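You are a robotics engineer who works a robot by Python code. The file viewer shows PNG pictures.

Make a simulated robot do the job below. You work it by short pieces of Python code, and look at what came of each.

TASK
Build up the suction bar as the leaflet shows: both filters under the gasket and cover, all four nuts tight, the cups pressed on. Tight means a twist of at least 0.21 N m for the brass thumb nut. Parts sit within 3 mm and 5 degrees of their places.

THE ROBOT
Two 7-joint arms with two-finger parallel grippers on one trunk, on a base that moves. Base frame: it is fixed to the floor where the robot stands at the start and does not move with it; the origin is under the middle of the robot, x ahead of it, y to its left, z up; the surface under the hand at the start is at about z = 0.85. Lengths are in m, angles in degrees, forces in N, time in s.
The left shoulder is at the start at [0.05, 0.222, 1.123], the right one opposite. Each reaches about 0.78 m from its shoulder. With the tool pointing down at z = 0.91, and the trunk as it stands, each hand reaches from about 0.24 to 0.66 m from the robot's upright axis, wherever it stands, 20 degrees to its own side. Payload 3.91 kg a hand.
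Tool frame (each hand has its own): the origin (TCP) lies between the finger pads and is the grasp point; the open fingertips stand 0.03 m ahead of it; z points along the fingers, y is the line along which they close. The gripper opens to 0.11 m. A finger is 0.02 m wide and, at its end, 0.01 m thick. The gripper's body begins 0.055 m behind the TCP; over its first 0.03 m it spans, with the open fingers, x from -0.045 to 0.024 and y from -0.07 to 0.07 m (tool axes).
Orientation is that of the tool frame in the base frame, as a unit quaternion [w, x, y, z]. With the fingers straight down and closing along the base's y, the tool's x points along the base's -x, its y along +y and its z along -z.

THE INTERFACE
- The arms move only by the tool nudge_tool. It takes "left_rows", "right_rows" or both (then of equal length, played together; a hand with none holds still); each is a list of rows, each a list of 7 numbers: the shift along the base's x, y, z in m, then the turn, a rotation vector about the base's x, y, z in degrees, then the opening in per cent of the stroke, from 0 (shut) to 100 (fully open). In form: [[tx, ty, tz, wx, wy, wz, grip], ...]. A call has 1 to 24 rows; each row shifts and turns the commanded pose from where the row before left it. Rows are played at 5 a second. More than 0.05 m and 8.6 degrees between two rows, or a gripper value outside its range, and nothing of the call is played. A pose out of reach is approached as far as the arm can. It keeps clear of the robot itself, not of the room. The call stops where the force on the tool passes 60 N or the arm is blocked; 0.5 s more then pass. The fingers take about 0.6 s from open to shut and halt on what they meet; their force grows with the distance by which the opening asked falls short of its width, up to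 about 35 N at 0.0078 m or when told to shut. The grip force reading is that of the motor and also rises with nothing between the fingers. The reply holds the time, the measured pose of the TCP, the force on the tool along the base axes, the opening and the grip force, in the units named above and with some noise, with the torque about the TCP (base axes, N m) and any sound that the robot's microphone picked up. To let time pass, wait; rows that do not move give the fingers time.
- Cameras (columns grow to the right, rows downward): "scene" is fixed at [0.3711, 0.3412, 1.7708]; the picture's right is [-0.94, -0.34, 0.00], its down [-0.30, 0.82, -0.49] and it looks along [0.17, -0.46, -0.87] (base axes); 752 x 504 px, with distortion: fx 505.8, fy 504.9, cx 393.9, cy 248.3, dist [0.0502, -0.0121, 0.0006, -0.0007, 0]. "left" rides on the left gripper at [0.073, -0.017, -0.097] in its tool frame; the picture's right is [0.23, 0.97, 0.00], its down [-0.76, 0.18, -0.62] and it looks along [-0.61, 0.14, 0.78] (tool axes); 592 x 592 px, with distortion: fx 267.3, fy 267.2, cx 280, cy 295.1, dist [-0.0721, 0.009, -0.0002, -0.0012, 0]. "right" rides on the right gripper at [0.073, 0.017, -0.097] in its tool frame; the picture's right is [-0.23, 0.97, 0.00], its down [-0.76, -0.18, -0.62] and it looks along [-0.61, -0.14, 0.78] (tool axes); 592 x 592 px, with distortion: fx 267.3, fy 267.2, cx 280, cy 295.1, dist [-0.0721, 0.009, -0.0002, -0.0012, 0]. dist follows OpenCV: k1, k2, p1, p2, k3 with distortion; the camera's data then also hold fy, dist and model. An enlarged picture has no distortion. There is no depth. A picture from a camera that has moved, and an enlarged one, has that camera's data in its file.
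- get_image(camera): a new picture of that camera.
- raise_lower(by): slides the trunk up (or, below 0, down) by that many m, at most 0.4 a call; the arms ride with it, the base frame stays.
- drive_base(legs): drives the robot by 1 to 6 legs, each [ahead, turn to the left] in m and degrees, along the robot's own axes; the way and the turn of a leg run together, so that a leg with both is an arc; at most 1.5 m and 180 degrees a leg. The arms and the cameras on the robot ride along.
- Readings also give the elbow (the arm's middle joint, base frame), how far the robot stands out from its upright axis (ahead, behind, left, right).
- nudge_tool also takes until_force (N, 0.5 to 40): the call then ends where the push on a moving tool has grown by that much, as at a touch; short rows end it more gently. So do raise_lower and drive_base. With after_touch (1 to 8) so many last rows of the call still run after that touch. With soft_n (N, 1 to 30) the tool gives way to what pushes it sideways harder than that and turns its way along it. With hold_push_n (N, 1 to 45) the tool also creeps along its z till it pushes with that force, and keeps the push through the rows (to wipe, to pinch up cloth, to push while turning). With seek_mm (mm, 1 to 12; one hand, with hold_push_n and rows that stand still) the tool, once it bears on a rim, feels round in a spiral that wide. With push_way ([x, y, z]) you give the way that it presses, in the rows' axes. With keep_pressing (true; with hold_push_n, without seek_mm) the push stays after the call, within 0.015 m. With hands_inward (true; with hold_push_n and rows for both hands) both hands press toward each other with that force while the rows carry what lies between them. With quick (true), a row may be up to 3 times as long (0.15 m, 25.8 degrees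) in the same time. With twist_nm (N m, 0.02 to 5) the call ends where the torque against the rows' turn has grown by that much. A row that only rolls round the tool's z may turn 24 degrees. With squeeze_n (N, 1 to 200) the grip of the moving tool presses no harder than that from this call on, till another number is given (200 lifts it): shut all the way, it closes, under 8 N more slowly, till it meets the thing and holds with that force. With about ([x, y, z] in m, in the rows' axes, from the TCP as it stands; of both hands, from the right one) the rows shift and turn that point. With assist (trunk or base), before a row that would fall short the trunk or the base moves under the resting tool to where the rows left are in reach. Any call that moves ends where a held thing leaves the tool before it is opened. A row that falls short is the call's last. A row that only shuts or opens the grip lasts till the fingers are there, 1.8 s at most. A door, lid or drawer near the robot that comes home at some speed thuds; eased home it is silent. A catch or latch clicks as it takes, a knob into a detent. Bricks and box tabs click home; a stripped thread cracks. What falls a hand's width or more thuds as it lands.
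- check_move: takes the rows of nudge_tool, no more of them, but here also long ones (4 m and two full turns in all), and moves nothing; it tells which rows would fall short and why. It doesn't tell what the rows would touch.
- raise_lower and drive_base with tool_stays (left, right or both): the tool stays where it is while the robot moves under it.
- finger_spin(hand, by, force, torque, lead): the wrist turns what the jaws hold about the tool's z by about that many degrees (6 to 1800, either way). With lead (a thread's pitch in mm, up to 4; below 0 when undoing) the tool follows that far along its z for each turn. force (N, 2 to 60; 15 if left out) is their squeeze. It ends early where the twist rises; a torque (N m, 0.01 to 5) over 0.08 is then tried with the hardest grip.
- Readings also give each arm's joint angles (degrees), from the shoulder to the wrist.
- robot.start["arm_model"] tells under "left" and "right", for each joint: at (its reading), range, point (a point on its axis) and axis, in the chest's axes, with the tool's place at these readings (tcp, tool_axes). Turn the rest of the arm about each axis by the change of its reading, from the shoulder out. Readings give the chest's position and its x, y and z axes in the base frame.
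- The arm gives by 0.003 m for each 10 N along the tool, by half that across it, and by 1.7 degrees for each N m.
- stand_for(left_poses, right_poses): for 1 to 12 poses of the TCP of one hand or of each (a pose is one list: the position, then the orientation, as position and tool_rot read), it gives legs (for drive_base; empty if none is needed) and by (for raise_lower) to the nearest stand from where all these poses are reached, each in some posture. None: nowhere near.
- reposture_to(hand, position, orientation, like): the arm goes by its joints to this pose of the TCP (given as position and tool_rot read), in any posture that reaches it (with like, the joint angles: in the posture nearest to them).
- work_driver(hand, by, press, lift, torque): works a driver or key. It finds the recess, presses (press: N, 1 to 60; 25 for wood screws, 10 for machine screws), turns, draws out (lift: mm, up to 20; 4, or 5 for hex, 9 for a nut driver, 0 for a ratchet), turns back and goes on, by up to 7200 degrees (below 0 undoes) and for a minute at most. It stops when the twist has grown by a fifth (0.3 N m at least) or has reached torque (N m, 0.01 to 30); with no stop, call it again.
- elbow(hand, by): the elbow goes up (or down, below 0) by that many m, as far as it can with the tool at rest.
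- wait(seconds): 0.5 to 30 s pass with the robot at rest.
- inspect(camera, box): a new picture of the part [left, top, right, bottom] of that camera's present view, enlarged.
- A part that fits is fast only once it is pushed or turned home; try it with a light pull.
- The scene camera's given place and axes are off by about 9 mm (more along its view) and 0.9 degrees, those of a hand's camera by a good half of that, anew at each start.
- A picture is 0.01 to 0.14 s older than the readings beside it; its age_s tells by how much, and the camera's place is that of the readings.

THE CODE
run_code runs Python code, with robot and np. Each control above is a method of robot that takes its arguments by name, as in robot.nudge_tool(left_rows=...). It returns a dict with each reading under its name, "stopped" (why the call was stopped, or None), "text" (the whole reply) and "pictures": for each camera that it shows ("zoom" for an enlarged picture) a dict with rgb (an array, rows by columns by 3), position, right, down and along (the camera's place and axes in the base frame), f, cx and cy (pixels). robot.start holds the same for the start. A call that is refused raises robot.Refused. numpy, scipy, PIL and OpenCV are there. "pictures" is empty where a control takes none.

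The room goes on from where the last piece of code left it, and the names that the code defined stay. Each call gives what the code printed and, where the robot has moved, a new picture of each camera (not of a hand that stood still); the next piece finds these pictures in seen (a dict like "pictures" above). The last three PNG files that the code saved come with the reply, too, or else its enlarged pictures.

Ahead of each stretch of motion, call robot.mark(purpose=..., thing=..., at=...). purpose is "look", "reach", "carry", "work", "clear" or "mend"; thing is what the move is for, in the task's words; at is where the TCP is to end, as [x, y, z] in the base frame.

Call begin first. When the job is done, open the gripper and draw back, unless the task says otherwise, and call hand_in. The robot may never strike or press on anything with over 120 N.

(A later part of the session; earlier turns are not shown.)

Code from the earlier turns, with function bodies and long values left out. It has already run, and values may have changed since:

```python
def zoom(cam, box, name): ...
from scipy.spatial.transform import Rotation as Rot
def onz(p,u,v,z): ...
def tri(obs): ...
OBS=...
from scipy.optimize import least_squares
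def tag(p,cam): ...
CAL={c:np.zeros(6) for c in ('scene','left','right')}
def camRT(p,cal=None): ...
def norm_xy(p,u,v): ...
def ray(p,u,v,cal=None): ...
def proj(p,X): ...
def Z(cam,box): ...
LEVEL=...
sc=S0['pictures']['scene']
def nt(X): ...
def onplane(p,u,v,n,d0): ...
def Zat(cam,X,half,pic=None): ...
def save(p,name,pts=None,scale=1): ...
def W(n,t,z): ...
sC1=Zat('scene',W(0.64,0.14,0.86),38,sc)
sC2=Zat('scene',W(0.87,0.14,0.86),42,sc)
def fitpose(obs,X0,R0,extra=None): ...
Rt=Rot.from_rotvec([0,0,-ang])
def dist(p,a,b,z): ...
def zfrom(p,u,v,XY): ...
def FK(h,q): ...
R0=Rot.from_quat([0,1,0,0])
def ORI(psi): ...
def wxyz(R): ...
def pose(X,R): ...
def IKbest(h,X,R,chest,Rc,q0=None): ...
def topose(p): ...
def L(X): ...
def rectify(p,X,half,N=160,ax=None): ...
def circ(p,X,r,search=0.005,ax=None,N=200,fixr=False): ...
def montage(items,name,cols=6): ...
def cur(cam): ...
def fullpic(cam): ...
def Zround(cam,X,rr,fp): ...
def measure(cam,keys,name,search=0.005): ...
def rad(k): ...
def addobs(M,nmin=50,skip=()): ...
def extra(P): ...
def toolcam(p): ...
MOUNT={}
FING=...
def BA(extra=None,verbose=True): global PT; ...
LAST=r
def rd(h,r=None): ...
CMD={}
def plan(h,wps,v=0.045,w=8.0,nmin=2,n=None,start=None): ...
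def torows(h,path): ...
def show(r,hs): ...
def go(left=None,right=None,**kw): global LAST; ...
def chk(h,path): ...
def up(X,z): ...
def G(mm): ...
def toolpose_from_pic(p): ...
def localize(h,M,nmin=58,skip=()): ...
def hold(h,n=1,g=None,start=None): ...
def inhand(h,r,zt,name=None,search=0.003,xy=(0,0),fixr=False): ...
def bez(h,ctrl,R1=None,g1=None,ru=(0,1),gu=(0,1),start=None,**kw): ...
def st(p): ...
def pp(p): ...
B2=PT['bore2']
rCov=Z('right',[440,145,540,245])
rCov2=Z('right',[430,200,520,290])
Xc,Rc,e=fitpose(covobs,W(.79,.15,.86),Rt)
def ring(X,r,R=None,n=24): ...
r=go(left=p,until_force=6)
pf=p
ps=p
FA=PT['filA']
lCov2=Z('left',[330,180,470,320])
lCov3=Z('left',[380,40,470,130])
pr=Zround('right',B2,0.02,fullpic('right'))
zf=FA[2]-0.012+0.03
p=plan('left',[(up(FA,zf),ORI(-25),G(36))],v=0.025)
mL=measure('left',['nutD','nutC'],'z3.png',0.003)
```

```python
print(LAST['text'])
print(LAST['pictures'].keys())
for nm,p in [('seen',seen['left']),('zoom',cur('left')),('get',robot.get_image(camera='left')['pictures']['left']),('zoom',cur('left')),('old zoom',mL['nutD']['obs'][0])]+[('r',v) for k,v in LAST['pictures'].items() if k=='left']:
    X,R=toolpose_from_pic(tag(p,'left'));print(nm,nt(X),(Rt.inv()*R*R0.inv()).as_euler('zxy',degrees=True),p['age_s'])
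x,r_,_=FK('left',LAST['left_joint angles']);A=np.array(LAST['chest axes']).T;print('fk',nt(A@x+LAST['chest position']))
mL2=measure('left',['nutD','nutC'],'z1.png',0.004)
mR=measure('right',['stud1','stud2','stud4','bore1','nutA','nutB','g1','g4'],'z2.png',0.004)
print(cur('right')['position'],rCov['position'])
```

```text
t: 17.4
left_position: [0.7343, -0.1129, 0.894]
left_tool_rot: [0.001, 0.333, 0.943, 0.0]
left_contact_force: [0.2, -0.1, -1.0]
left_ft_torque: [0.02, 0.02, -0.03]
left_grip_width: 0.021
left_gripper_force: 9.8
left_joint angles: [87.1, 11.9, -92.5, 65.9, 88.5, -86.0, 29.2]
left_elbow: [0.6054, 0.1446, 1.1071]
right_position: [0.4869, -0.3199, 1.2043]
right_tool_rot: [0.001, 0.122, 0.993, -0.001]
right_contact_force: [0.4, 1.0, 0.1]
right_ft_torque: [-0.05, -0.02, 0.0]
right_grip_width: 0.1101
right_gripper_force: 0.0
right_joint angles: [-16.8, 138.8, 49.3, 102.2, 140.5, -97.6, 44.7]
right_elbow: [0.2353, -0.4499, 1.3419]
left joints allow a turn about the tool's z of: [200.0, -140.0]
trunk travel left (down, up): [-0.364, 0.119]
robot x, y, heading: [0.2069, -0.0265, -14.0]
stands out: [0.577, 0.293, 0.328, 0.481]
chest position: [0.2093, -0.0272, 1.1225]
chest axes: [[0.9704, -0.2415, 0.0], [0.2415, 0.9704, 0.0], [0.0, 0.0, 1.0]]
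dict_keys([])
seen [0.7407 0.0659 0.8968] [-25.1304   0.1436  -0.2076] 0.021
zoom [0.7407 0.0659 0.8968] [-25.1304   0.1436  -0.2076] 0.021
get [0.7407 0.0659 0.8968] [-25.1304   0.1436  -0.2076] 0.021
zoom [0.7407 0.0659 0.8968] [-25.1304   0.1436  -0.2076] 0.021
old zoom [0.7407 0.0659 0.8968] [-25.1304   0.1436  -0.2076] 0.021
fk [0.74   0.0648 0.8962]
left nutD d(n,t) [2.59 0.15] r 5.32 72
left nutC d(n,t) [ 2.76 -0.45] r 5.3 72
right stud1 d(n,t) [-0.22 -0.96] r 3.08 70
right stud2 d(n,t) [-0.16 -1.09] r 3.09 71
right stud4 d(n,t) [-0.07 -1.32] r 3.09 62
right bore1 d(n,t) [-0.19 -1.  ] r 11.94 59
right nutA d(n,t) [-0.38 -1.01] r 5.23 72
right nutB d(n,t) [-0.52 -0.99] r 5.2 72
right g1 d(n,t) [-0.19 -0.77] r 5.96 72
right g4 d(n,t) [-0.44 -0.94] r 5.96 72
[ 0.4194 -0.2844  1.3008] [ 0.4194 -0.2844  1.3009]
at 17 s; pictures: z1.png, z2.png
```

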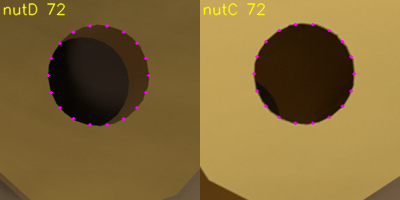

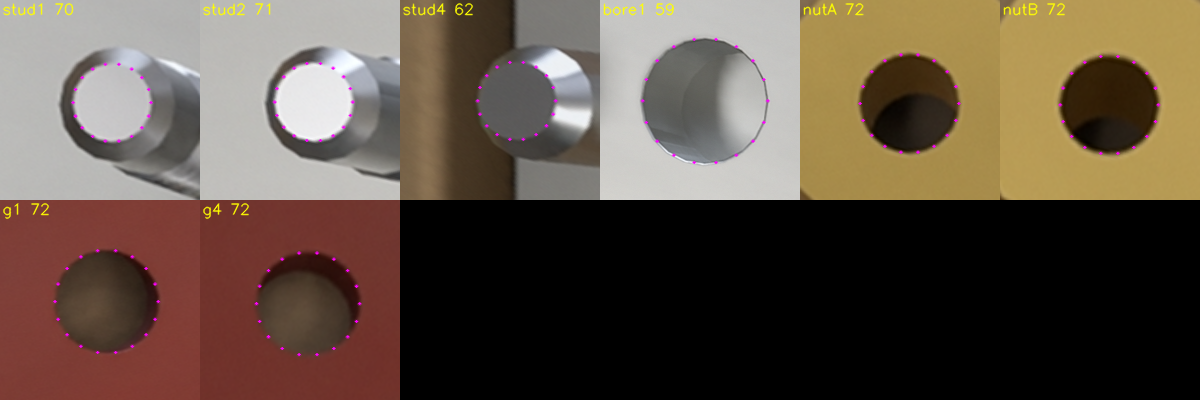

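```python
def localize(h,M,nmin=58,skip=()):
    use=[(k,m['obs'],m) for k,m in M.items() if m['n']>=nmin and k not in skip]
    X0,R0_=rd(h);Xp,Rp=toolpose_from_pic(use[0][1][0]);R0_=Rot.from_rotvec(0.5*(Rp*R0_.inv()).as_rotvec())*R0_
    def f(x):
        R=Rot.from_rotvec(x[3:])*R0_;X=X0+x[:3];r=[]
        for k,(p,u,v),m in use:
            Y=R.inv().apply(PT[k]-X);q=toolcam(p);d=np.linalg.norm(Y-q['position'])
            r.append((proj(q,Y)-[u,v])/np.hypot(0.4,0.0001*p['f']/d))
        return np.concatenate(r+[x[:3]/.001,x[3:]/.002])
    s=least_squares(f,np.zeros(6),x_scale=.001,loss='soft_l1',f_scale=2)
    X=X0+s.x[:3];R=Rot.from_rotvec(s.x[3:])*R0_
    print('  loc',h,[a[0] for a in use],'vs cmd',(nt(X-CMD[h]['X'])*1000).round(2),nt(np.degrees((R*CMD[h]['R'].inv()).as_rotvec())).round(2),'vs reading',(nt(X-X0)*1000).round(2),'res',np.abs(s.fun[:-6]).max().round(1))
    return X,R
B1=PT['bore1']
p=bez('left',[up(FA,0.96),W(.66,-.045,1.01),W(.53,-.049,1.02),up(B1,0.9715)],ORI(-55),ru=(0.1,0.8),v=0.04);pp(p)
robot.mark(purpose='carry',thing='filter',at=L(up(B1,0.9533)))
go(left=p)
mL=measure('left',['stud2','stud3','stud4','bore1','nutD'],'z1.png',0.003)
X,R=localize('left',mL,45)
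mh=inhand('left',.0094,0.018,'z2.png',0.002)
p=Z('left',[245,205,325,285]);q=toolcam(p)
save(q,'z2.png',np.vstack([ring(np.array([-0.0012,-0.0001,0.0433]),0.011),ring(np.array([-0.0012,-0.0001,0.0204]),0.011)]),2)
print('filter bottom vs bore',nt(X+R.apply([-0.0012,-0.0001,0.045])-B1)*1000)
```

```text
[0.739 0.065 0.906] [-25.   0.   0.] 0
    [0.73  0.054 0.932] [-26.   0.   0.] 0
    [0.708 0.033 0.956] [-32.   0.   0.] 0
    [0.682 0.012 0.975] [-37.   0.   0.] 0
    [ 0.651 -0.007  0.988] [-42.   0.   0.] 0
    [ 0.617 -0.024  0.997] [-48.   0.   0.] 0
    [ 0.581 -0.037  1.   ] [-53.   0.   0.] 0
    [ 0.544 -0.046  0.995] [-55.   0.   0.] 0
    [ 0.52  -0.049  0.981] [-55.   0.   0.] 0
    [ 0.515 -0.049  0.972] [-55.   0.   0.] 0
t 19.9 stopped: None
  left nt [ 0.5139 -0.048   0.9697] err [-1.6  1.  -1.8] rot [-54.9   0.3   0. ] F [0.2 0.8 0.9] T [0.   0.   0.02] w 0.0211 9.9 q [95.0, 2.2, -87.1, 103.8, 95.7, -92.0, 47.2]
  > left joints allow a turn about the tool's z of: [220.0, -160.0]
left stud2 d(n,t) [-0.35 -0.45] r 3.02 71
left stud3 d(n,t) [-0.52 -1.53] r 3.03 70
left bore1 d(n,t) [ 0.   -0.37] r 11.89 39
left nutD d(n,t) [-1.83 -1.13] r 5.18 72
  loc left ['stud2', 'stud3', 'nutD'] vs cmd [ 0.01  1.16 -0.25] [0.24 0.05 0.13] vs reading [1.6  0.15 1.55] res 0.1
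  in hand [-0.65 -0.17 18.  ] r 9.47 38 by size [-0.14 -0.3  17.17]
filter bottom vs bore [0.5733 0.3085 5.3088]
at 20 s; pictures: scene, left, z1.png, z2.png
```

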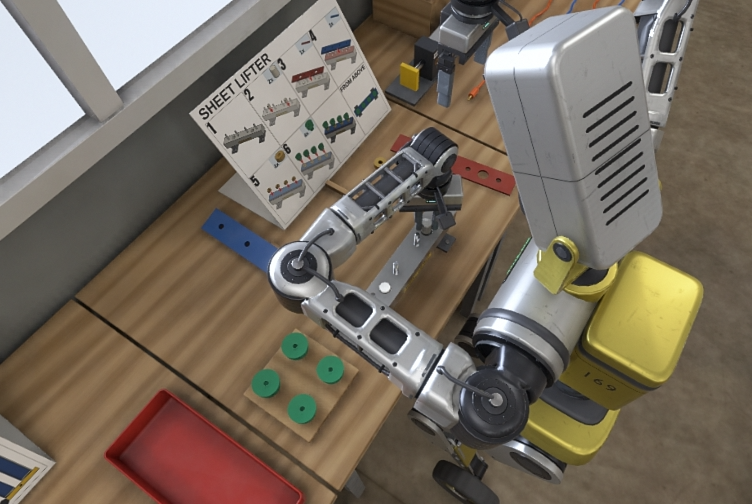

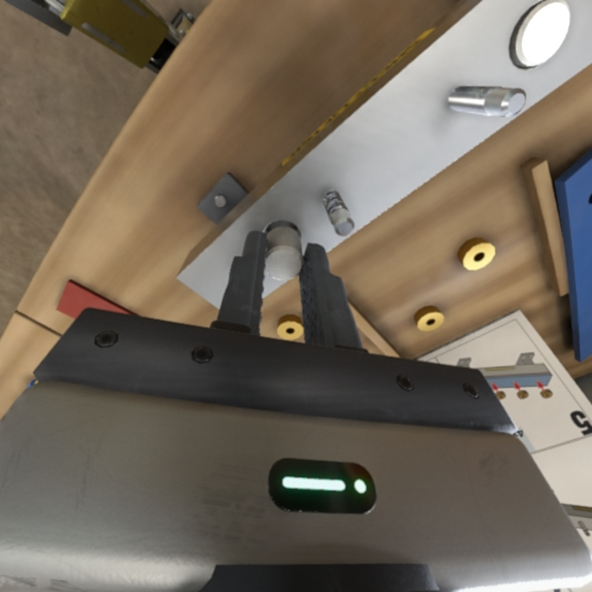

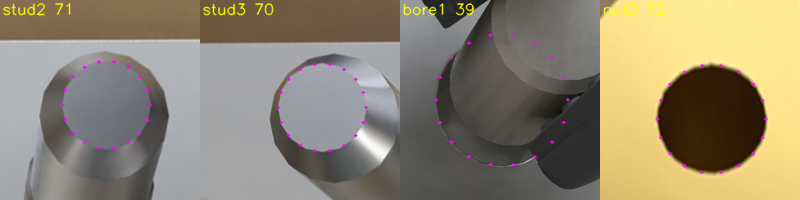

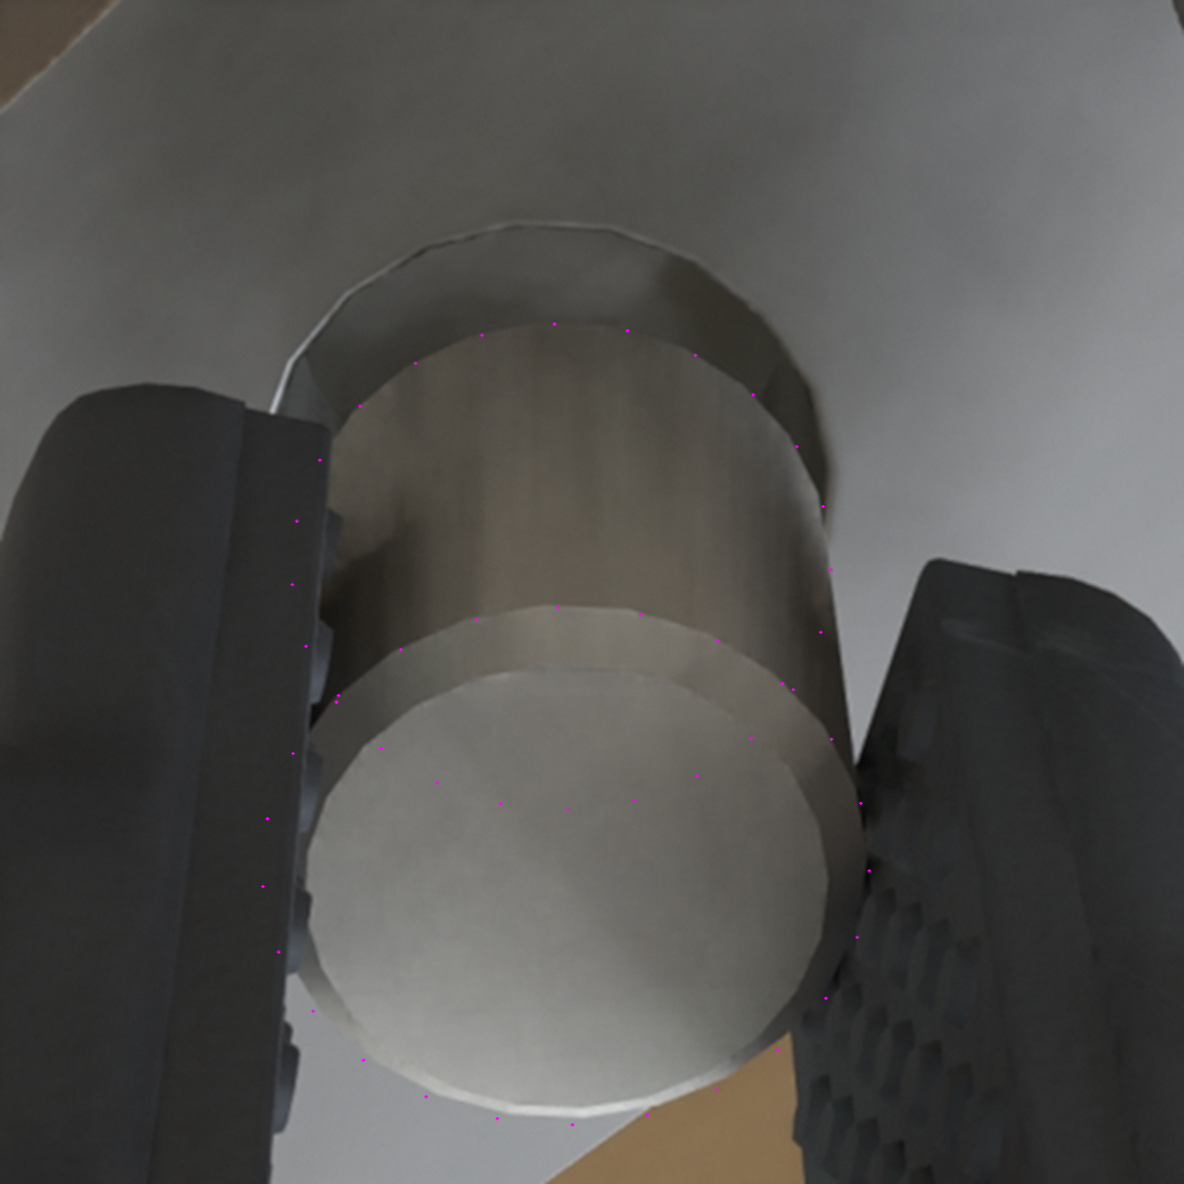

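```python
addobs(mL,60)
T=B1+W(-0.0005,-0.0004,0)
p=plan('left',[(up(T,0.969),ORI(-55),0),(up(T,0.9537),ORI(-55),0)],v=0.004)
r=go(left=p,until_force=5)
if not r['stopped']:
    robot.mark(purpose='clear',thing='filter',at=L(CMD['left']['X']))
    go(left=hold('left',1,G(34)))
mL=measure('left',['stud2','stud3','bore1','nutD','nutC'],'z1.png',0.003)
X,R=localize('left',mL,50)
p=Z('left',[225,190,345,310]);save(p,'z2.png');pf=p
```

```text
t 21.2 stopped: stopped in row 4 (left hand): the force on the tool changed by as much as was asked; the commanded pose now lies on the row's line, as far along as the tool got
  left nt [ 0.515  -0.0497  0.9661] err [ 0.1 -0.4 12.4] rot [-54.9   0.3   0.1] F [0.2 0.7 0.7] T [ 0.04 -0.02  0.  ] w 0.0211 10.9 q [94.4, 1.9, -87.5, 103.8, 95.2, -91.7, 47.4]
  > left joints allow a turn about the tool's z of: [220.0, -120.0]
  > stopped in row 4 (left hand): the force on the tool changed by as much as was asked; the commanded pose now lies on the row's line, as far along as the tool got
left stud2 d(n,t) [-0.42  0.24] r 3.03 70
left stud3 d(n,t) [-0.41 -0.84] r 3.02 70
left bore1 d(n,t) [-0.3   0.49] r 11.73 45
left nutD d(n,t) [-1.75 -0.7 ] r 5.18 72
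left nutC d(n,t) [-2.56 -0.13] r 5.16 72
  loc left ['stud2', 'stud3', 'nutD', 'nutC'] vs cmd [-0.83  0.49  0.39] [0.28 0.13 0.14] vs reading [-0.83  0.49  0.39] res 0.4
at 21 s; pictures: scene, left, z1.png, z2.png
```

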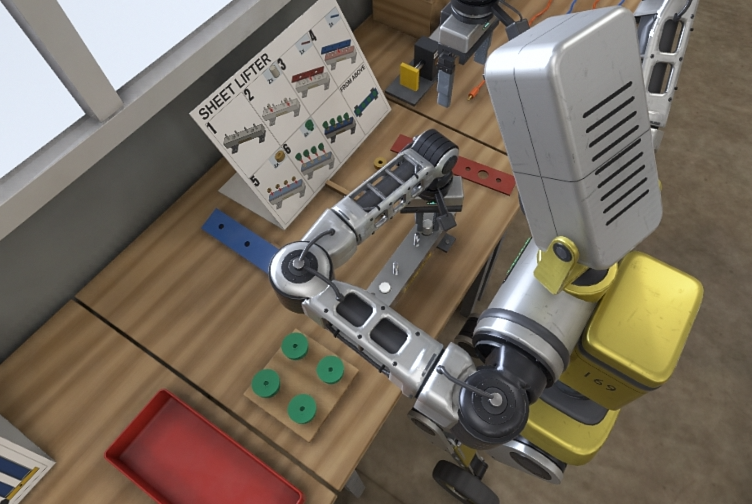

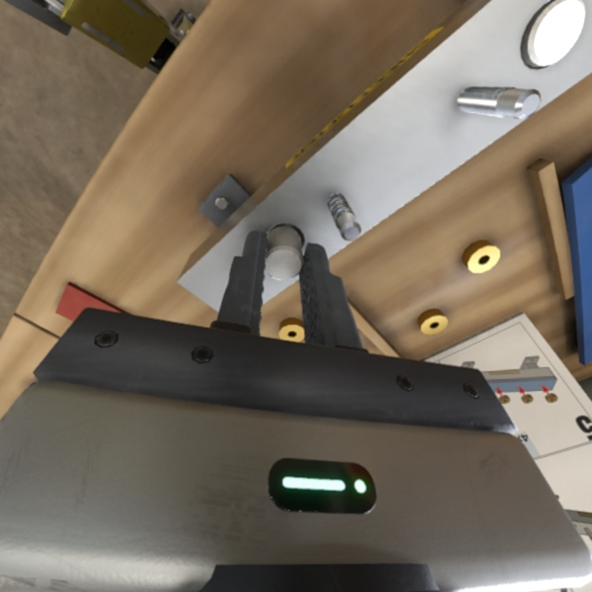

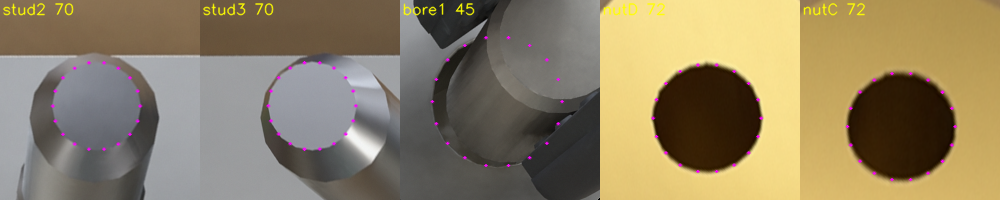

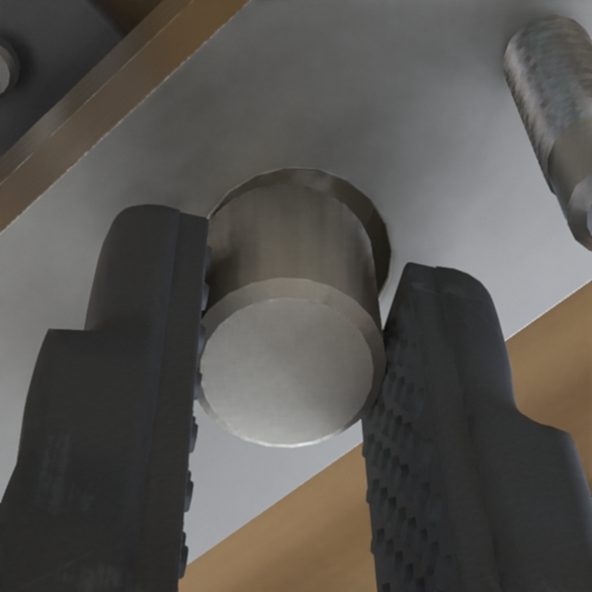

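```python
e=X+R.apply([-0.0012,-0.0001,0.045])-B1;print(nt(e)*1000)
robot.mark(purpose='carry',thing='filter',at=L(up(B1,0.9533)))
T=CMD['left']['X']-0.7*e
p=[(up(T,CMD['left']['X'][2]),ORI(-55),0)]
p+=plan('left',[(up(T,0.9533),ORI(-55),0)],v=0.004,start=st(p))
r=go(left=p,until_force=6)
if not r['stopped']:
    robot.mark(purpose='clear',thing='filter',at=L(CMD['left']['X']))
    go(left=hold('left',1,G(34)))
mL=measure('left',['stud2','stud3','bore1','nutD','nutC'],'z1.png',0.003)
X,R=localize('left',mL,50)
p=Z('left',[225,190,345,310]);save(p,'z2.png');pf=p
```

```text
[-0.7698 -1.0897  0.5514]
t 23.0 stopped: None
  left nt [ 0.5153 -0.0482  0.9542] err [-0.3  0.7  0.9] rot [-54.9   0.1   0.1] F [-0.5 -0.1  0. ] T [-0.   -0.02  0.01] w 0.0211 9.8 q [93.3, 2.1, -88.7, 104.2, 93.7, -90.7, 47.4]
  > left joints allow a turn about the tool's z of: [220.0, -120.0]
t 23.6 stopped: None
  left nt [ 0.5153 -0.0482  0.9541] err [ 0.   0.  -0.1] rot [-54.9   0.1   0.1] F [-0.3 -1.3 -0.4] T [ 0.01 -0.03 -0.01] w 0.0341 0.1 q [93.3, 2.1, -88.7, 104.2, 93.7, -90.7, 47.4]
  > left_mean force: [-0.22, -0.09, -0.08]
  > right_mean force: [-0.01, -0.01, 0.03]
  > left joints allow a turn about the tool's z of: [220.0, -120.0]
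left stud2 d(n,t) [ 1.29 -0.81] r 3.06 70
left stud3 d(n,t) [ 1.16 -1.11] r 3.06 69
left bore1 d(n,t) [ 1.49 -0.97] r 11.93 51
left nutD d(n,t) [ 0.49 -1.16] r 5.21 72
left nutC d(n,t) [ 0.21 -0.92] r 5.19 70
  loc left ['stud2', 'stud3', 'bore1', 'nutD', 'nutC'] vs cmd [-0.59 -0.1   0.59] [0.25 0.11 0.1 ] vs reading [-0.59 -0.1   0.69] res 1.3
at 24 s; pictures: scene, left, z1.png, z2.png
```

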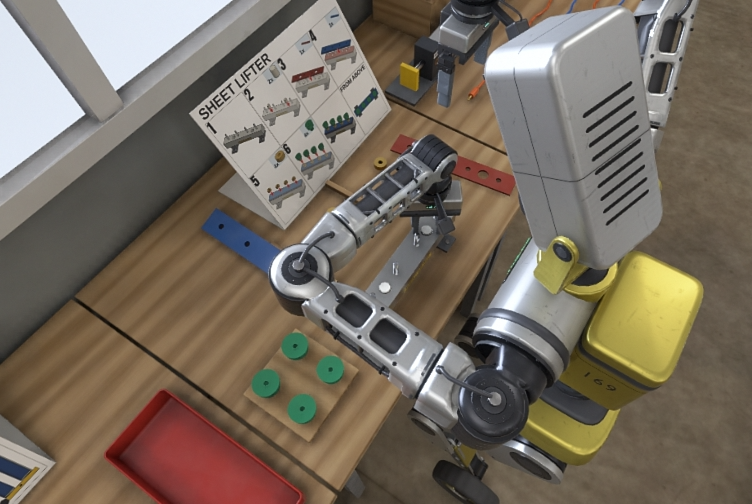

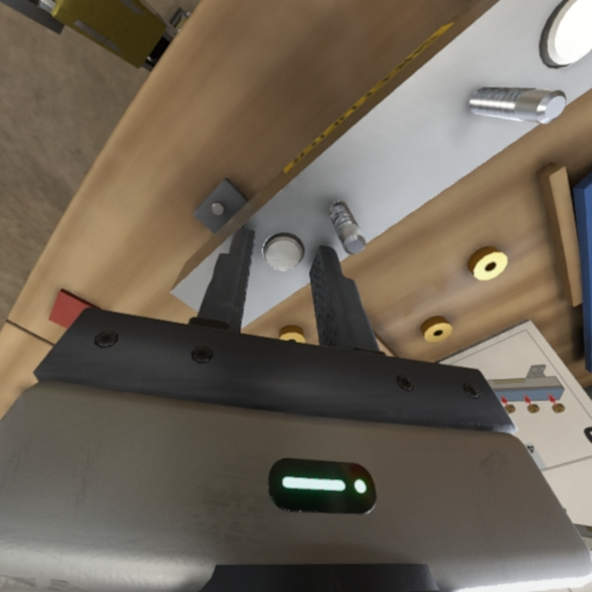

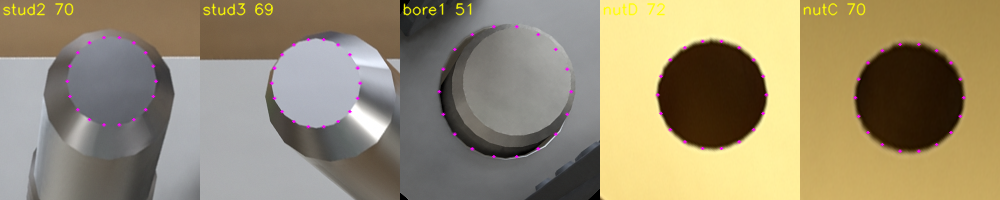

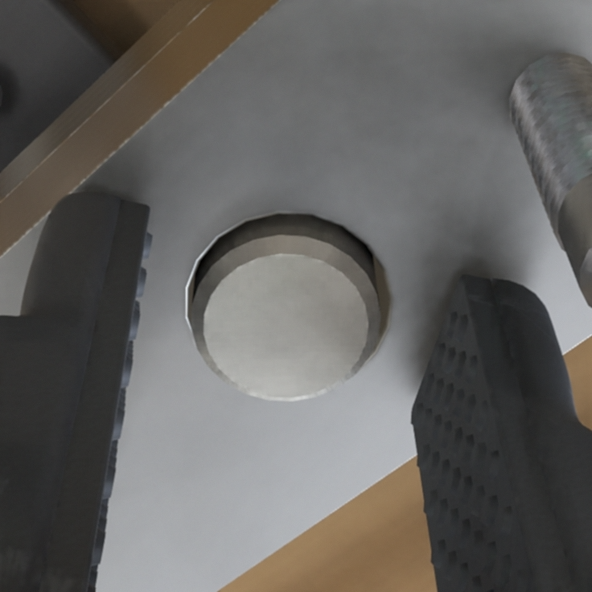

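```python
addobs(mL,60)
import inspect as _i
for i,a in enumerate((-.1122,-.0374,.0374,.1122)): PT['cov%d'%(i+1)]=Xc+Rc.apply([a,0,0]);OBS['cov%d'%(i+1)]=[]
axc=(Rc.apply([0,-1,0]),Rc.apply([-1,0,0]));its=[]
for k,ps in (('cov1',[sC1,rCov,lCov3]),('cov2',[sC1,sC2,rCov2,lCov2]),('cov3',[sC2,rCov2,lCov2]),('cov4',[sC2])):
    for p in ps:
        m=circ(p,PT[k],.0056,0.004,ax=axc);its.append((k+' %d'%m['n'],m['vis']));print(k,p['cam'],round(m['r']*1000,2),m['n'])
        if m['n']>50: OBS[k].append(m['obs'])
montage(its,'z1.png')
def extra(P):
    return list((P['cov1']-2*P['cov2']+P['cov3'])/0.0001)+list((P['cov2']-2*P['cov3']+P['cov4'])/0.0001)+[(np.linalg.norm(P['cov4']-P['cov1'])-np.linalg.norm(P['stud4']-P['stud1']))/0.0001,(np.linalg.norm(P['g4']-P['g1'])-np.linalg.norm(P['stud4']-P['stud1']))/0.0001]
VS=np.array([.0009]*3+[.002]*3)
def BA(extra=None,verbose=True):
    names=[k for k in OBS if len(OBS[k])]
    X0=[PT[k] for k in names]
    cams=['scene','left','right'];pre=[]
    for i,k in enumerate(names):
        for p,u,v in OBS[k]:
            R=np.array([p['right'],p['down'],p['along']],float).T;U,_,Vt=np.linalg.svd(R);d=np.linalg.norm(PT[k]-p['position'])
            pre.append((i,cams.index(p['cam']),U@Vt,np.array(p['position'],float),norm_xy(p,u,v),p['f']*(0.3 if k[:3]=='fil' else 1)/np.hypot(1,0.00005*p['f']/d/0.4)))
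    I=np.array([a[0] for a in pre]);C=np.array([a[1] for a in pre]);RR=np.array([a[2] for a in pre]);OO=np.array([a[3] for a in pre]);XY=np.array([a[4] for a in pre]);F=np.array([a[5] for a in pre])
    vpos=[];V=[]
    for a in pre:
        for j,(c,o) in enumerate(vpos):
            if c==a[1] and np.linalg.norm(o-a[3])<0.0003: V.append(j);break
        else: vpos.append((a[1],a[3]));V.append(len(vpos)-1)
    V=np.array(V);nw=len(vpos);o0=19+6*nw;vs=np.array([VS*(0.02 if c==0 else 1) for c,_ in vpos])
    FX=[(cams.index(p['cam']),toolcam(p),norm_xy(p,u,v),sx,sy,p['f']) for p,u,v,sx,sy in FING]
    def f(x,ret=False):
        cal=x[:18].reshape(3,6);vw=x[19:o0].reshape(nw,6);X=x[o0:].reshape(-1,3)
        cc=cal[C]+vw[V]
        Xc=np.einsum('nij,ni->nj',RR,X[I]-OO)-cc[:,:3]
        Xc=Rot.from_rotvec(-cc[:,3:]).apply(Xc)
        e=(Xc[:,:2]/Xc[:,2:]-XY)*F[:,None]
        ef=[]
        for c,q,xy,sx,sy,ff in FX:
            Y=MOUNT[cams[c]].T@(np.array([sx*.0096,sy*(.055+x[18]),.0298])-q['position'])-cal[c,:3];Y=Rot.from_rotvec(-cal[c,3:]).apply(Y);ef.append((Y[:2]/Y[2]-xy)*ff)
        if ret: return e,np.array(ef)
        r=[e.ravel()/0.4,np.ravel(ef)/1.5,[x[18]/0.0004]]
        r.append(cal[0]/np.array([.006,.006,.010,.010,.010,.010]))
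        for j in (1,2): r.append(cal[j]/np.array([.003,.003,.005,.006,.006,.006]))
        r.append((vw/vs).ravel())
        P=dict(zip(names,X))
        for g,l in LEVEL.items():
            zz=np.array([P[k][2] for k in l if k in P])
            if len(zz)>1: r.append((zz-zz.mean())/0.0001)
        if extra: r.append(np.array(extra(P)))
        return np.concatenate(r)
    x0=np.concatenate([CAL[c] for c in cams]+[np.zeros(1+6*nw)]+X0)
    s=least_squares(f,x0,loss='soft_l1',f_scale=2.0,x_scale=0.001,max_nfev=25)
    for j,c in enumerate(cams): CAL[c]=s.x[6*j:6*j+6]
    PT.update(dict(zip(names,s.x[o0:].reshape(-1,3))))
    e,ef=f(s.x,True)
    sd=np.sqrt(np.diag(np.linalg.pinv(s.jac.T@s.jac)))
    if verbose:
        print('fingers',ef.round(1).tolist(),s.x[18]*1000)
        for j,c in enumerate(cams): print(c,CAL[c][:3]*1000,np.degrees(CAL[c][3:]),'sd',np.round(sd[6*j:6*j+3]*1000,1),np.round(np.degrees(sd[6*j+3:6*j+6]),2))
        for i,k in enumerate(names): print(k,nt(PT[k]),'sd',np.round(sd[o0+3*i:o0+3*i+3]*1000,1),np.round(np.linalg.norm(e[I==i],axis=1),1))
BA(extra)
def yaw(a,b): d=nt(PT[b]-PT[a]);return np.degrees(np.arctan2(d[1],d[0]))
print('yaws',yaw('stud1','stud4'),yaw('g1','g4'),yaw('cov1','cov4'))
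GC=(PT['g2']+PT['g3'])/2;BC=(PT['stud2']+PT['stud3'])/2;CC=(PT['cov2']+PT['cov3'])/2
ch=np.array(LAST['chest position']);Rch=Rot.from_euler('z',-13.97,degrees=True)
q0=np.array(LAST['right_joint angles'])
for X,R in ((up(GC,0.95),ORI(6.8)),(up(GC,0.88),ORI(6.8)),(up(BC,1.0),ORI(90)),(up(BC,.95),ORI(90)),(up(PT['stud1'],.97),ORI(45))):
    q,e,m,el=IKbest('right',X,R,ch,Rch,[90,50,-100,110,95,-80,0]);print(q.round(0),round(e,1),round(m),nt(el))
qg,_,_,_=IKbest('right',up(GC,0.95),ORI(6.8),ch,Rch,[90,50,-100,110,95,-80,0])
for u in np.linspace(0,1,9):
    x,r_,pts=FK('right',q0+(qg-q0)*u);print(nt(Rch.apply(x)+ch).round(3),nt(Rch.apply(pts[3])+ch).round(3),r_.apply([0,0,1]).round(2))
p=plan('right',[(up(GC,0.95),ORI(6.8),60),(up(GC,0.88),ORI(6.8),60),(up(GC,1.0),ORI(6.8),60),(up(BC,1.0),ORI(90),60),(up(BC,.95),ORI(90),60)],n=24);chk('right',p)
```

```text
cov1 scene 6.0 40
cov1 right 5.95 72
cov1 left 5.69 24
cov2 scene 6.1 66
cov2 scene 6.11 72
cov2 right 5.98 71
cov2 left 6.1 56
cov3 scene 6.1 72
cov3 right 6.0 70
cov3 left 6.07 61
cov4 scene 6.07 72
fingers [[-0.2, 0.9], [-0.1, -0.2], [0.3, -0.2], [0.1, -0.3], [-1.0, -0.4], [1.3, -0.8], [0.1, -1.0], [-0.3, 2.5]] 0.2972833625285052
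scene [ -0.6737  -0.0809 -13.1122] [-0.0539 -0.0381  0.5254] sd [1.1 0.9 1.5] [0.05 0.06 0.06]
left [-2.179   1.9898 -3.0099] [-0.2867  0.0335 -0.1174] sd [0.2 0.2 0.7] [0.07 0.07 0.06]
right [3.6944 0.8042 4.03  ] [ 0.35    0.1129 -0.1945] sd [0.3 0.3 0.7] [0.1  0.1  0.07]
stud1 [ 0.5159 -0.0866  0.9611] sd [0.5 0.5 0.8] [0.1 0.2 0.  0.1 0. ]
stud2 [ 0.5156 -0.0118  0.9612] sd [0.5 0.4 0.8] [0.  0.1 0.3 0.3 0.1 0.1 0.1]
stud3 [0.5154 0.0631 0.9611] sd [0.5 0.4 0.8] [0.2 0.3 0.2 0.1 0.  0. ]
stud4 [0.5151 0.138  0.9611] sd [0.5 0.4 0.8] [0.3 0.3 0.2 0.2 0.1 0.1]
bore1 [ 0.5159 -0.0492  0.9206] sd [0.5 0.4 0.8] [0.7 0.2 0.1]
bore2 [0.5153 0.1004 0.9207] sd [0.5 0.4 0.8] [0.3 0.5 0.5 0.1 0.2]
nutA [ 0.631  -0.1376  0.8613] sd [0.6 0.6 0.9] [0.3 0.2 0.1 0.1 0.2]
nutB [ 0.7193 -0.1829  0.8613] sd [0.7 0.7 0.9] [0.1 0.3 0.1 0.1 0.1]
nutC [ 0.7268 -0.0105  0.8614] sd [0.7 0.5 0.9] [0.2 0.1 0.1]
nutD [0.675  0.059  0.8614] sd [0.6 0.5 0.9] [0.3 0.3 0.2 0.2 0.1 0.1 0.  0.1]
filA [0.741  0.0665 0.8754] sd [0.8 0.6 0.9] [0.5 0.5 0.3 0.1]
filB [0.6017 0.1513 0.8754] sd [0.6 0.5 0.9] [0.2 0.1 0.  0.2]
g1 [ 0.468  -0.2908  0.8541] sd [0.6 0.7 0.9] [0.1 0.1 0.1 0.2]
gb1 [ 0.5052 -0.2863  0.8542] sd [0.6 0.7 0.9] [0.1 0.1 0.1 0.1]
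g2 [ 0.5423 -0.2818  0.8542] sd [0.6 0.7 0.9] [0.1 0.1 0.  0. ]
g3 [ 0.6166 -0.2728  0.8541] sd [0.6 0.7 0.9] [0.2 0.  0.1 0.1]
gb2 [ 0.6538 -0.2683  0.8542] sd [0.7 0.8 0.9] [0.1 0.1 0.2 0.1]
g4 [ 0.6909 -0.2638  0.8541] sd [0.7 0.8 0.9] [0.1 0.2 0.2 0.1 0.1]
cup1 [0.5146 0.2752 0.8991] sd [0.6 0.6 0.9] [0.1 0. ]
cup2 [0.5143 0.3552 0.8991] sd [0.7 0.7 0.9] [0.2 0.1]
cup3 [0.5945 0.2756 0.8991] sd [0.7 0.5 0.9] [0.1 0.  0.1]
cup4 [0.5942 0.3555 0.8991] sd [0.8 0.7 0.9] [0.]
cov1 [0.679  0.1568 0.8645] sd [0.7 0.5 0.9] [0.1]
cov2 [0.7538 0.1543 0.8646] sd [0.8 0.5 0.9] [0.2 0.2 0.1 0.2]
cov3 [0.8286 0.1518 0.8647] sd [0.9 0.6 0.9] [0.  0.1 0.1]
cov4 [0.9034 0.1493 0.8647] sd [1.  0.6 1. ] [0.]
yaws 90.2038360288655 6.90198616148112 -1.8973445698462827
[ 111.   70. -111.  119.   96.  -86.   40.] 0.0 25 [ 0.3685 -0.4735  1.1584]
[  93.   70. -104.  118.   86.  -79.   41.] 0.0 26 [ 0.3745 -0.4734  1.1241]
[ 118.   14. -102.  115.  113.  -75.    4.] 0.0 29 [ 0.5181 -0.2555  1.2558]
[ 109.   14. -103.  116.  103.  -74.    8.] 0.0 28 [ 0.5365 -0.253   1.2127]
[ 115.   38. -107.  130.  104.  -77.   42.] 0.0 14 [ 0.4834 -0.367   1.2206]
[ 0.548 -0.195  1.205] [ 0.337 -0.385  1.342] [ 0.  0. -1.]
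[ 0.543 -0.289  1.201] [ 0.277 -0.421  1.321] [ 0.09  0.02 -1.  ]
[ 0.527 -0.36   1.171] [ 0.234 -0.451  1.28 ] [ 0.14  0.08 -0.99]
[ 0.517 -0.397  1.12 ] [ 0.215 -0.474  1.229] [ 0.15  0.16 -0.98]
[ 0.522 -0.398  1.064] [ 0.221 -0.49   1.179] [ 0.13  0.25 -0.96]
[ 0.538 -0.37   1.015] [ 0.248 -0.497  1.141] [ 0.08  0.3  -0.95]
[ 0.557 -0.329  0.981] [ 0.289 -0.496  1.123] [ 0.03  0.28 -0.96]
[ 0.57  -0.293  0.96 ] [ 0.333 -0.488  1.129] [-0.01  0.18 -0.98]
[ 0.579 -0.277  0.95 ] [ 0.368 -0.474  1.158] [-0.  0. -1.]
right hand would fall short: row 17, 18, 19, 20, 21, 22 (row 17: the arm would meet the other arm; short by 0.027 m and 7.0 degrees; the last pose is in reach with the trunk moved by -0.25 m; with assist the robot looks for a place from which the rows are in reach)
at 24 s; pictures: scene, z1.png
```

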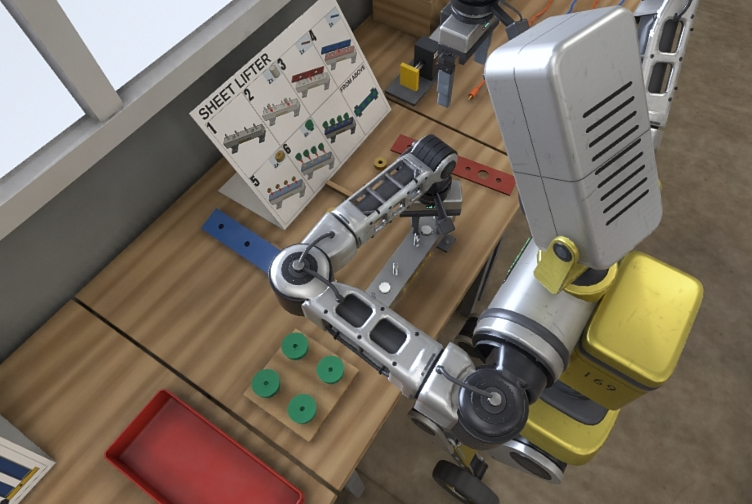

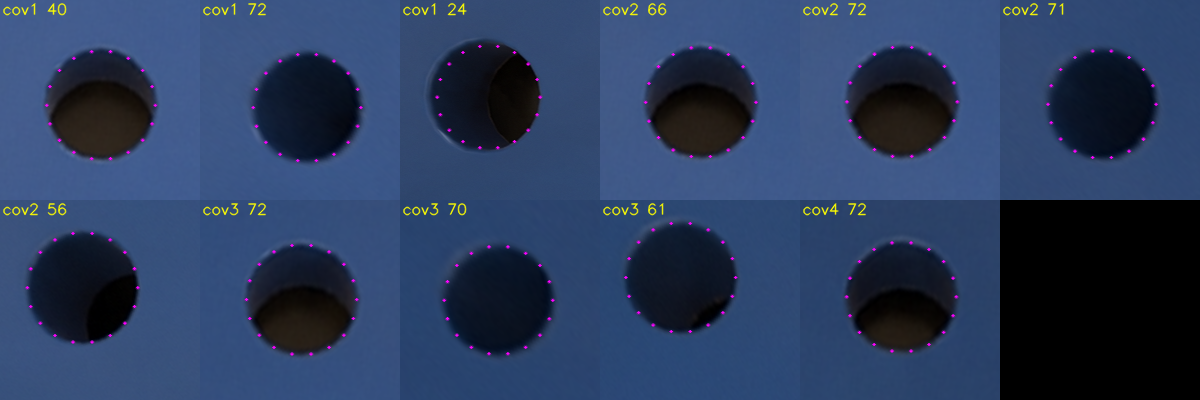

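```python
def rad(k):
    for pre,r in (('bore',.012),('stud',.00305),('nut',.00523),('fil',.0095),('gb',.0127),('g',.006),('cup',.0239),('cov',.006)):
        if k.startswith(pre): return r
CMD['left']['X']=CMD['left']['X']+W(-0.0002,-0.0003,0)
def ORIT(psi,roll): return Rot.from_euler('z',psi,degrees=True)*Rt*Rot.from_euler('x',roll,degrees=True)*R0
Rcov=ORIT(-1.9,-14);nh=-Rcov.apply([0,0,1]);print(nt(nh))
Hc=CC+nh*(0.03+0.04)
p=bez('left',[up(B1,1.04),W(.56,-.02,1.07),Hc+nh*0.10+W(-0.02,0,0),Hc],Rcov,G(66),ru=(0.12,0.85),gu=(0.2,0.8),v=0.042);pp(p);chk('left',p)
robot.mark(purpose='reach',thing='cover',at=L(Hc))
go(left=p)
p=plan('right',[(up(GC,0.95),ORI(6.8),60),(up(GC,0.88),ORI(6.8),60),(up(GC,1.0),ORI(6.8),60),(up(BC,1.0),ORI(90),60),(up(BC,.95),ORI(90),60)],n=24);chk('right',p)
```

```text
[0.008  0.2418 0.9703]
    [ 0.516 -0.048  0.967] [-55.   0.   0.] 34
    [ 0.522 -0.044  0.996] [-55.   0.   0.] 34
    [ 0.544 -0.025  1.023] [-50.  -1.   1.] 34
    [ 0.573 -0.     1.034] [-44.  -3.   1.] 38
    [0.602 0.026 1.037] [-37.  -5.   2.] 43
    [0.632 0.053 1.035] [-31.  -6.   2.] 48
    [0.661 0.079 1.029] [-24.  -8.   2.] 53
    [0.691 0.104 1.02 ] [-17. -10.   2.] 57
    [0.72  0.128 1.008] [-11. -12.   1.] 62
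    [0.748 0.15  0.991] [ -4. -13.   1.] 66
    [0.774 0.167 0.967] [ -2. -14.   0.] 66
    [0.789 0.172 0.943] [ -2. -14.   0.] 66
    [0.792 0.17  0.933] [ -2. -14.   0.] 66
every row is in reach
t 27.0 stopped: None
  left nt [0.7915 0.1708 0.9321] err [-0.3  0.8 -0.4] rot [ -2.  -13.7   0.3] F [-0.4 -0.5  0. ] T [-0.01 -0.01  0.01] w 0.066 0.0 q [87.1, 24.9, -84.6, 57.3, 97.4, -85.0, 30.0]
  > left joints allow a turn about the tool's z of: [200.0, -140.0]
right hand would fall short: row 19, 20, 21, 22, 23 (row 19: joint 1, 2 at its end (1 is at the shoulder); short by 0.005 m and 1.0 degrees; another posture of the arm reaches the last pose; with assist the robot looks for a place from which the rows are in reach)
at 27 s; pictures: scene, left
```

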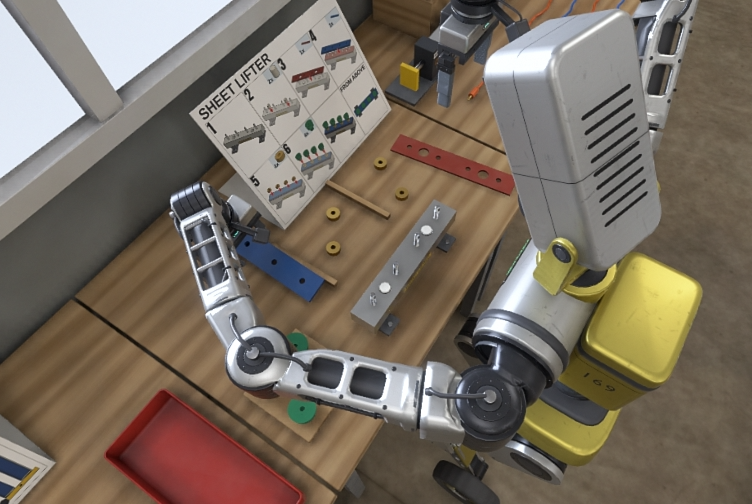

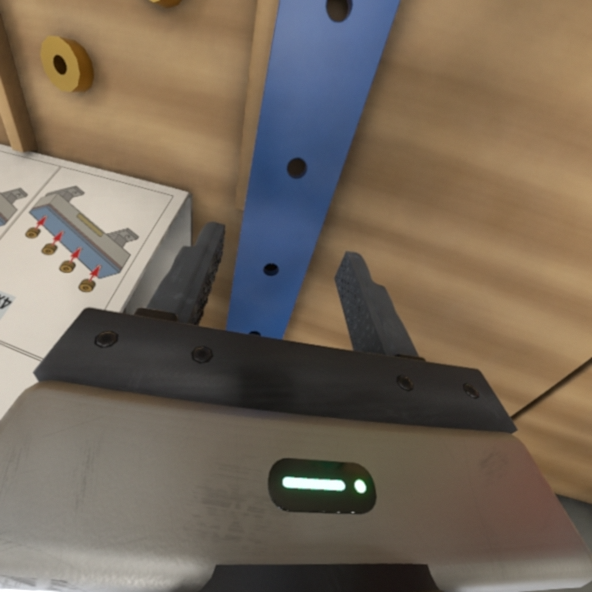

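```python
robot.mark(purpose='reach',thing='gasket',at=L(up(GC,0.8805)))
Hg=up(GC,0.95)
r=robot.reposture_to(hand='right',position=L(Hg),orientation=wxyz(ORI(6.9)),like=[95,70,-95,119,93,-89,40]);LAST=r
CMD['right'].update(X=Hg,R=ORI(6.9));show(r,['right','left'])
mR=measure('right',['g1','gb1','g2','g3','gb2','stud1','nutA','nutB'],'z1.png',0.004)
X,R=localize('right',mR,55)
```

```text
t 31.4 stopped: None
  right nt [ 0.5788 -0.2776  0.95  ] err [-0.6 -0.3  0. ] rot [ 6.6 -0.   0.1] F [ 0.4 -0.1 -0.5] T [-0.01  0.01  0.  ] w 0.1101 0.1 q [94.3, 71.8, -91.3, 119.1, 92.5, -91.8, 40.5]
  left nt [0.7912 0.1707 0.9321] err [-0.6  0.7 -0.4] rot [ -2.  -13.8   0.3] F [ 0.9 -0.4  0. ] T [ 0.    0.02 -0.03] w 0.066 0.1 q [86.3, 24.9, -83.4, 57.4, 96.4, -85.2, 30.1]
right g1 d(n,t) [-0.47 -0.58] r 5.95 71
right gb1 d(n,t) [-0.63 -0.62] r 12.65 72
right g2 d(n,t) [-0.86 -0.7 ] r 5.96 71
right g3 d(n,t) [-1.32 -0.86] r 5.93 72
right gb2 d(n,t) [-1.64 -0.92] r 12.64 69
right nutA d(n,t) [-1.3  -1.69] r 5.22 50
right nutB d(n,t) [-1.96 -1.51] r 5.3 32
  loc right ['g1', 'gb1', 'g2', 'g3', 'gb2'] vs cmd [-0.25 -0.2   0.34] [-0.03  0.04 -0.25] vs reading [0.36 0.1  0.34] res 0.3
at 31 s; pictures: scene, right, z1.png
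```

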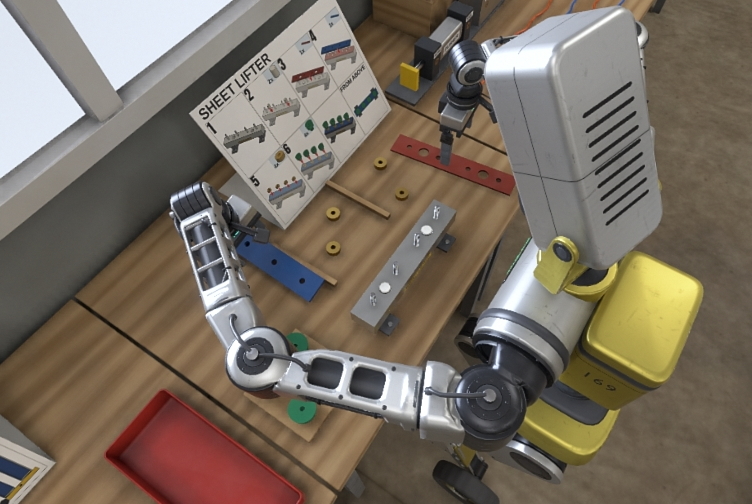

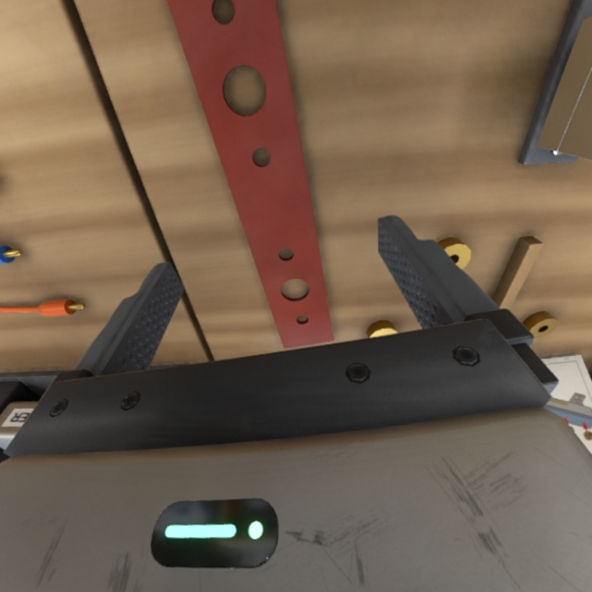

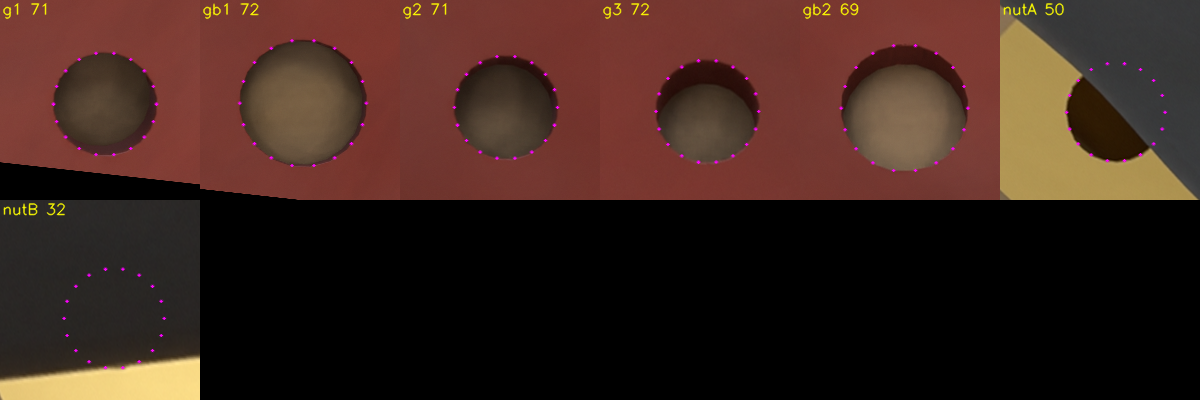

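```python
addobs(mR,60)
p=plan('right',[(up(GC,0.90),ORI(6.95),G(70)),(up(GC,0.8802),ORI(6.95),G(68))],v=0.02)
r=go(right=p)
mR=measure('right',['gb1','g2','g3','gb2'],'z1.png',0.004)
X,R=localize('right',mR,55);print('tips z',X[2]-0.03)
if X[2]-0.03<0.8512 and abs(r['right_contact_force'][2])<5:
    go(right=hold('right',1,0),squeeze_n=25)
    its=[]
    for x,rr in ((0.0749,.0127),(0.0374,.006),(-0.0374,.006)):
        m=inhand('right',rr,X[2]-GC[2],None,0.003,(x,0));its.append(('',m['vis']))
    montage(its,'z1.png')
```

```text
t 33.0 stopped: None
  right nt [ 0.5803 -0.2771  0.8792] err [ 0.8  0.2 -1. ] rot [7.1 0.  0. ] F [-0.2  1.   0.3] T [-0.03 -0.04 -0.03] w 0.0701 0.1 q [85.3, 71.0, -95.2, 118.3, 84.0, -82.3, 40.5]
  > right joints allow a turn about the tool's z of: [130.0, -210.0]
right gb1 d(n,t) [-0.92  0.41] r 12.7 72
right g2 d(n,t) [-0.92  0.32] r 5.99 72
right g3 d(n,t) [-0.94  0.16] r 5.99 63
right gb2 d(n,t) [-0.96  0.04] r 12.71 46
  loc right ['gb1', 'g2', 'g3'] vs cmd [-0.2   1.25  0.11] [0.02 0.05 0.11] vs reading [-1.02  1.09  1.11] res 0.2
tips z 0.850310659701487
t 33.7 stopped: None
  right nt [ 0.5802 -0.2773  0.8807] err [0.7 0.  0.5] rot [7. 0. 0.] F [ 0.6 -0.3 -0.1] T [0.02 0.05 0.02] w 0.0533 15.6 q [85.2, 71.0, -95.1, 118.2, 84.1, -82.3, 40.4]
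  > left_mean force: [-0.09, -0.19, -0.05]
  > right_mean force: [-0.07, -0.13, 0.05]
  > right joints allow a turn about the tool's z of: [130.0, -210.0]
  in hand [75.15 -0.01 26.16] r 12.7 72 by size [75.15 -0.01 26.19]
  in hand [37.78 -0.1  26.16] r 5.99 72 by size [37.71 -0.14 26.4 ]
  in hand [-37.06  -0.27  26.16] r 5.99 57 by size [-37.32  -0.32  26.46]
at 34 s; pictures: scene, right, z1.png
```

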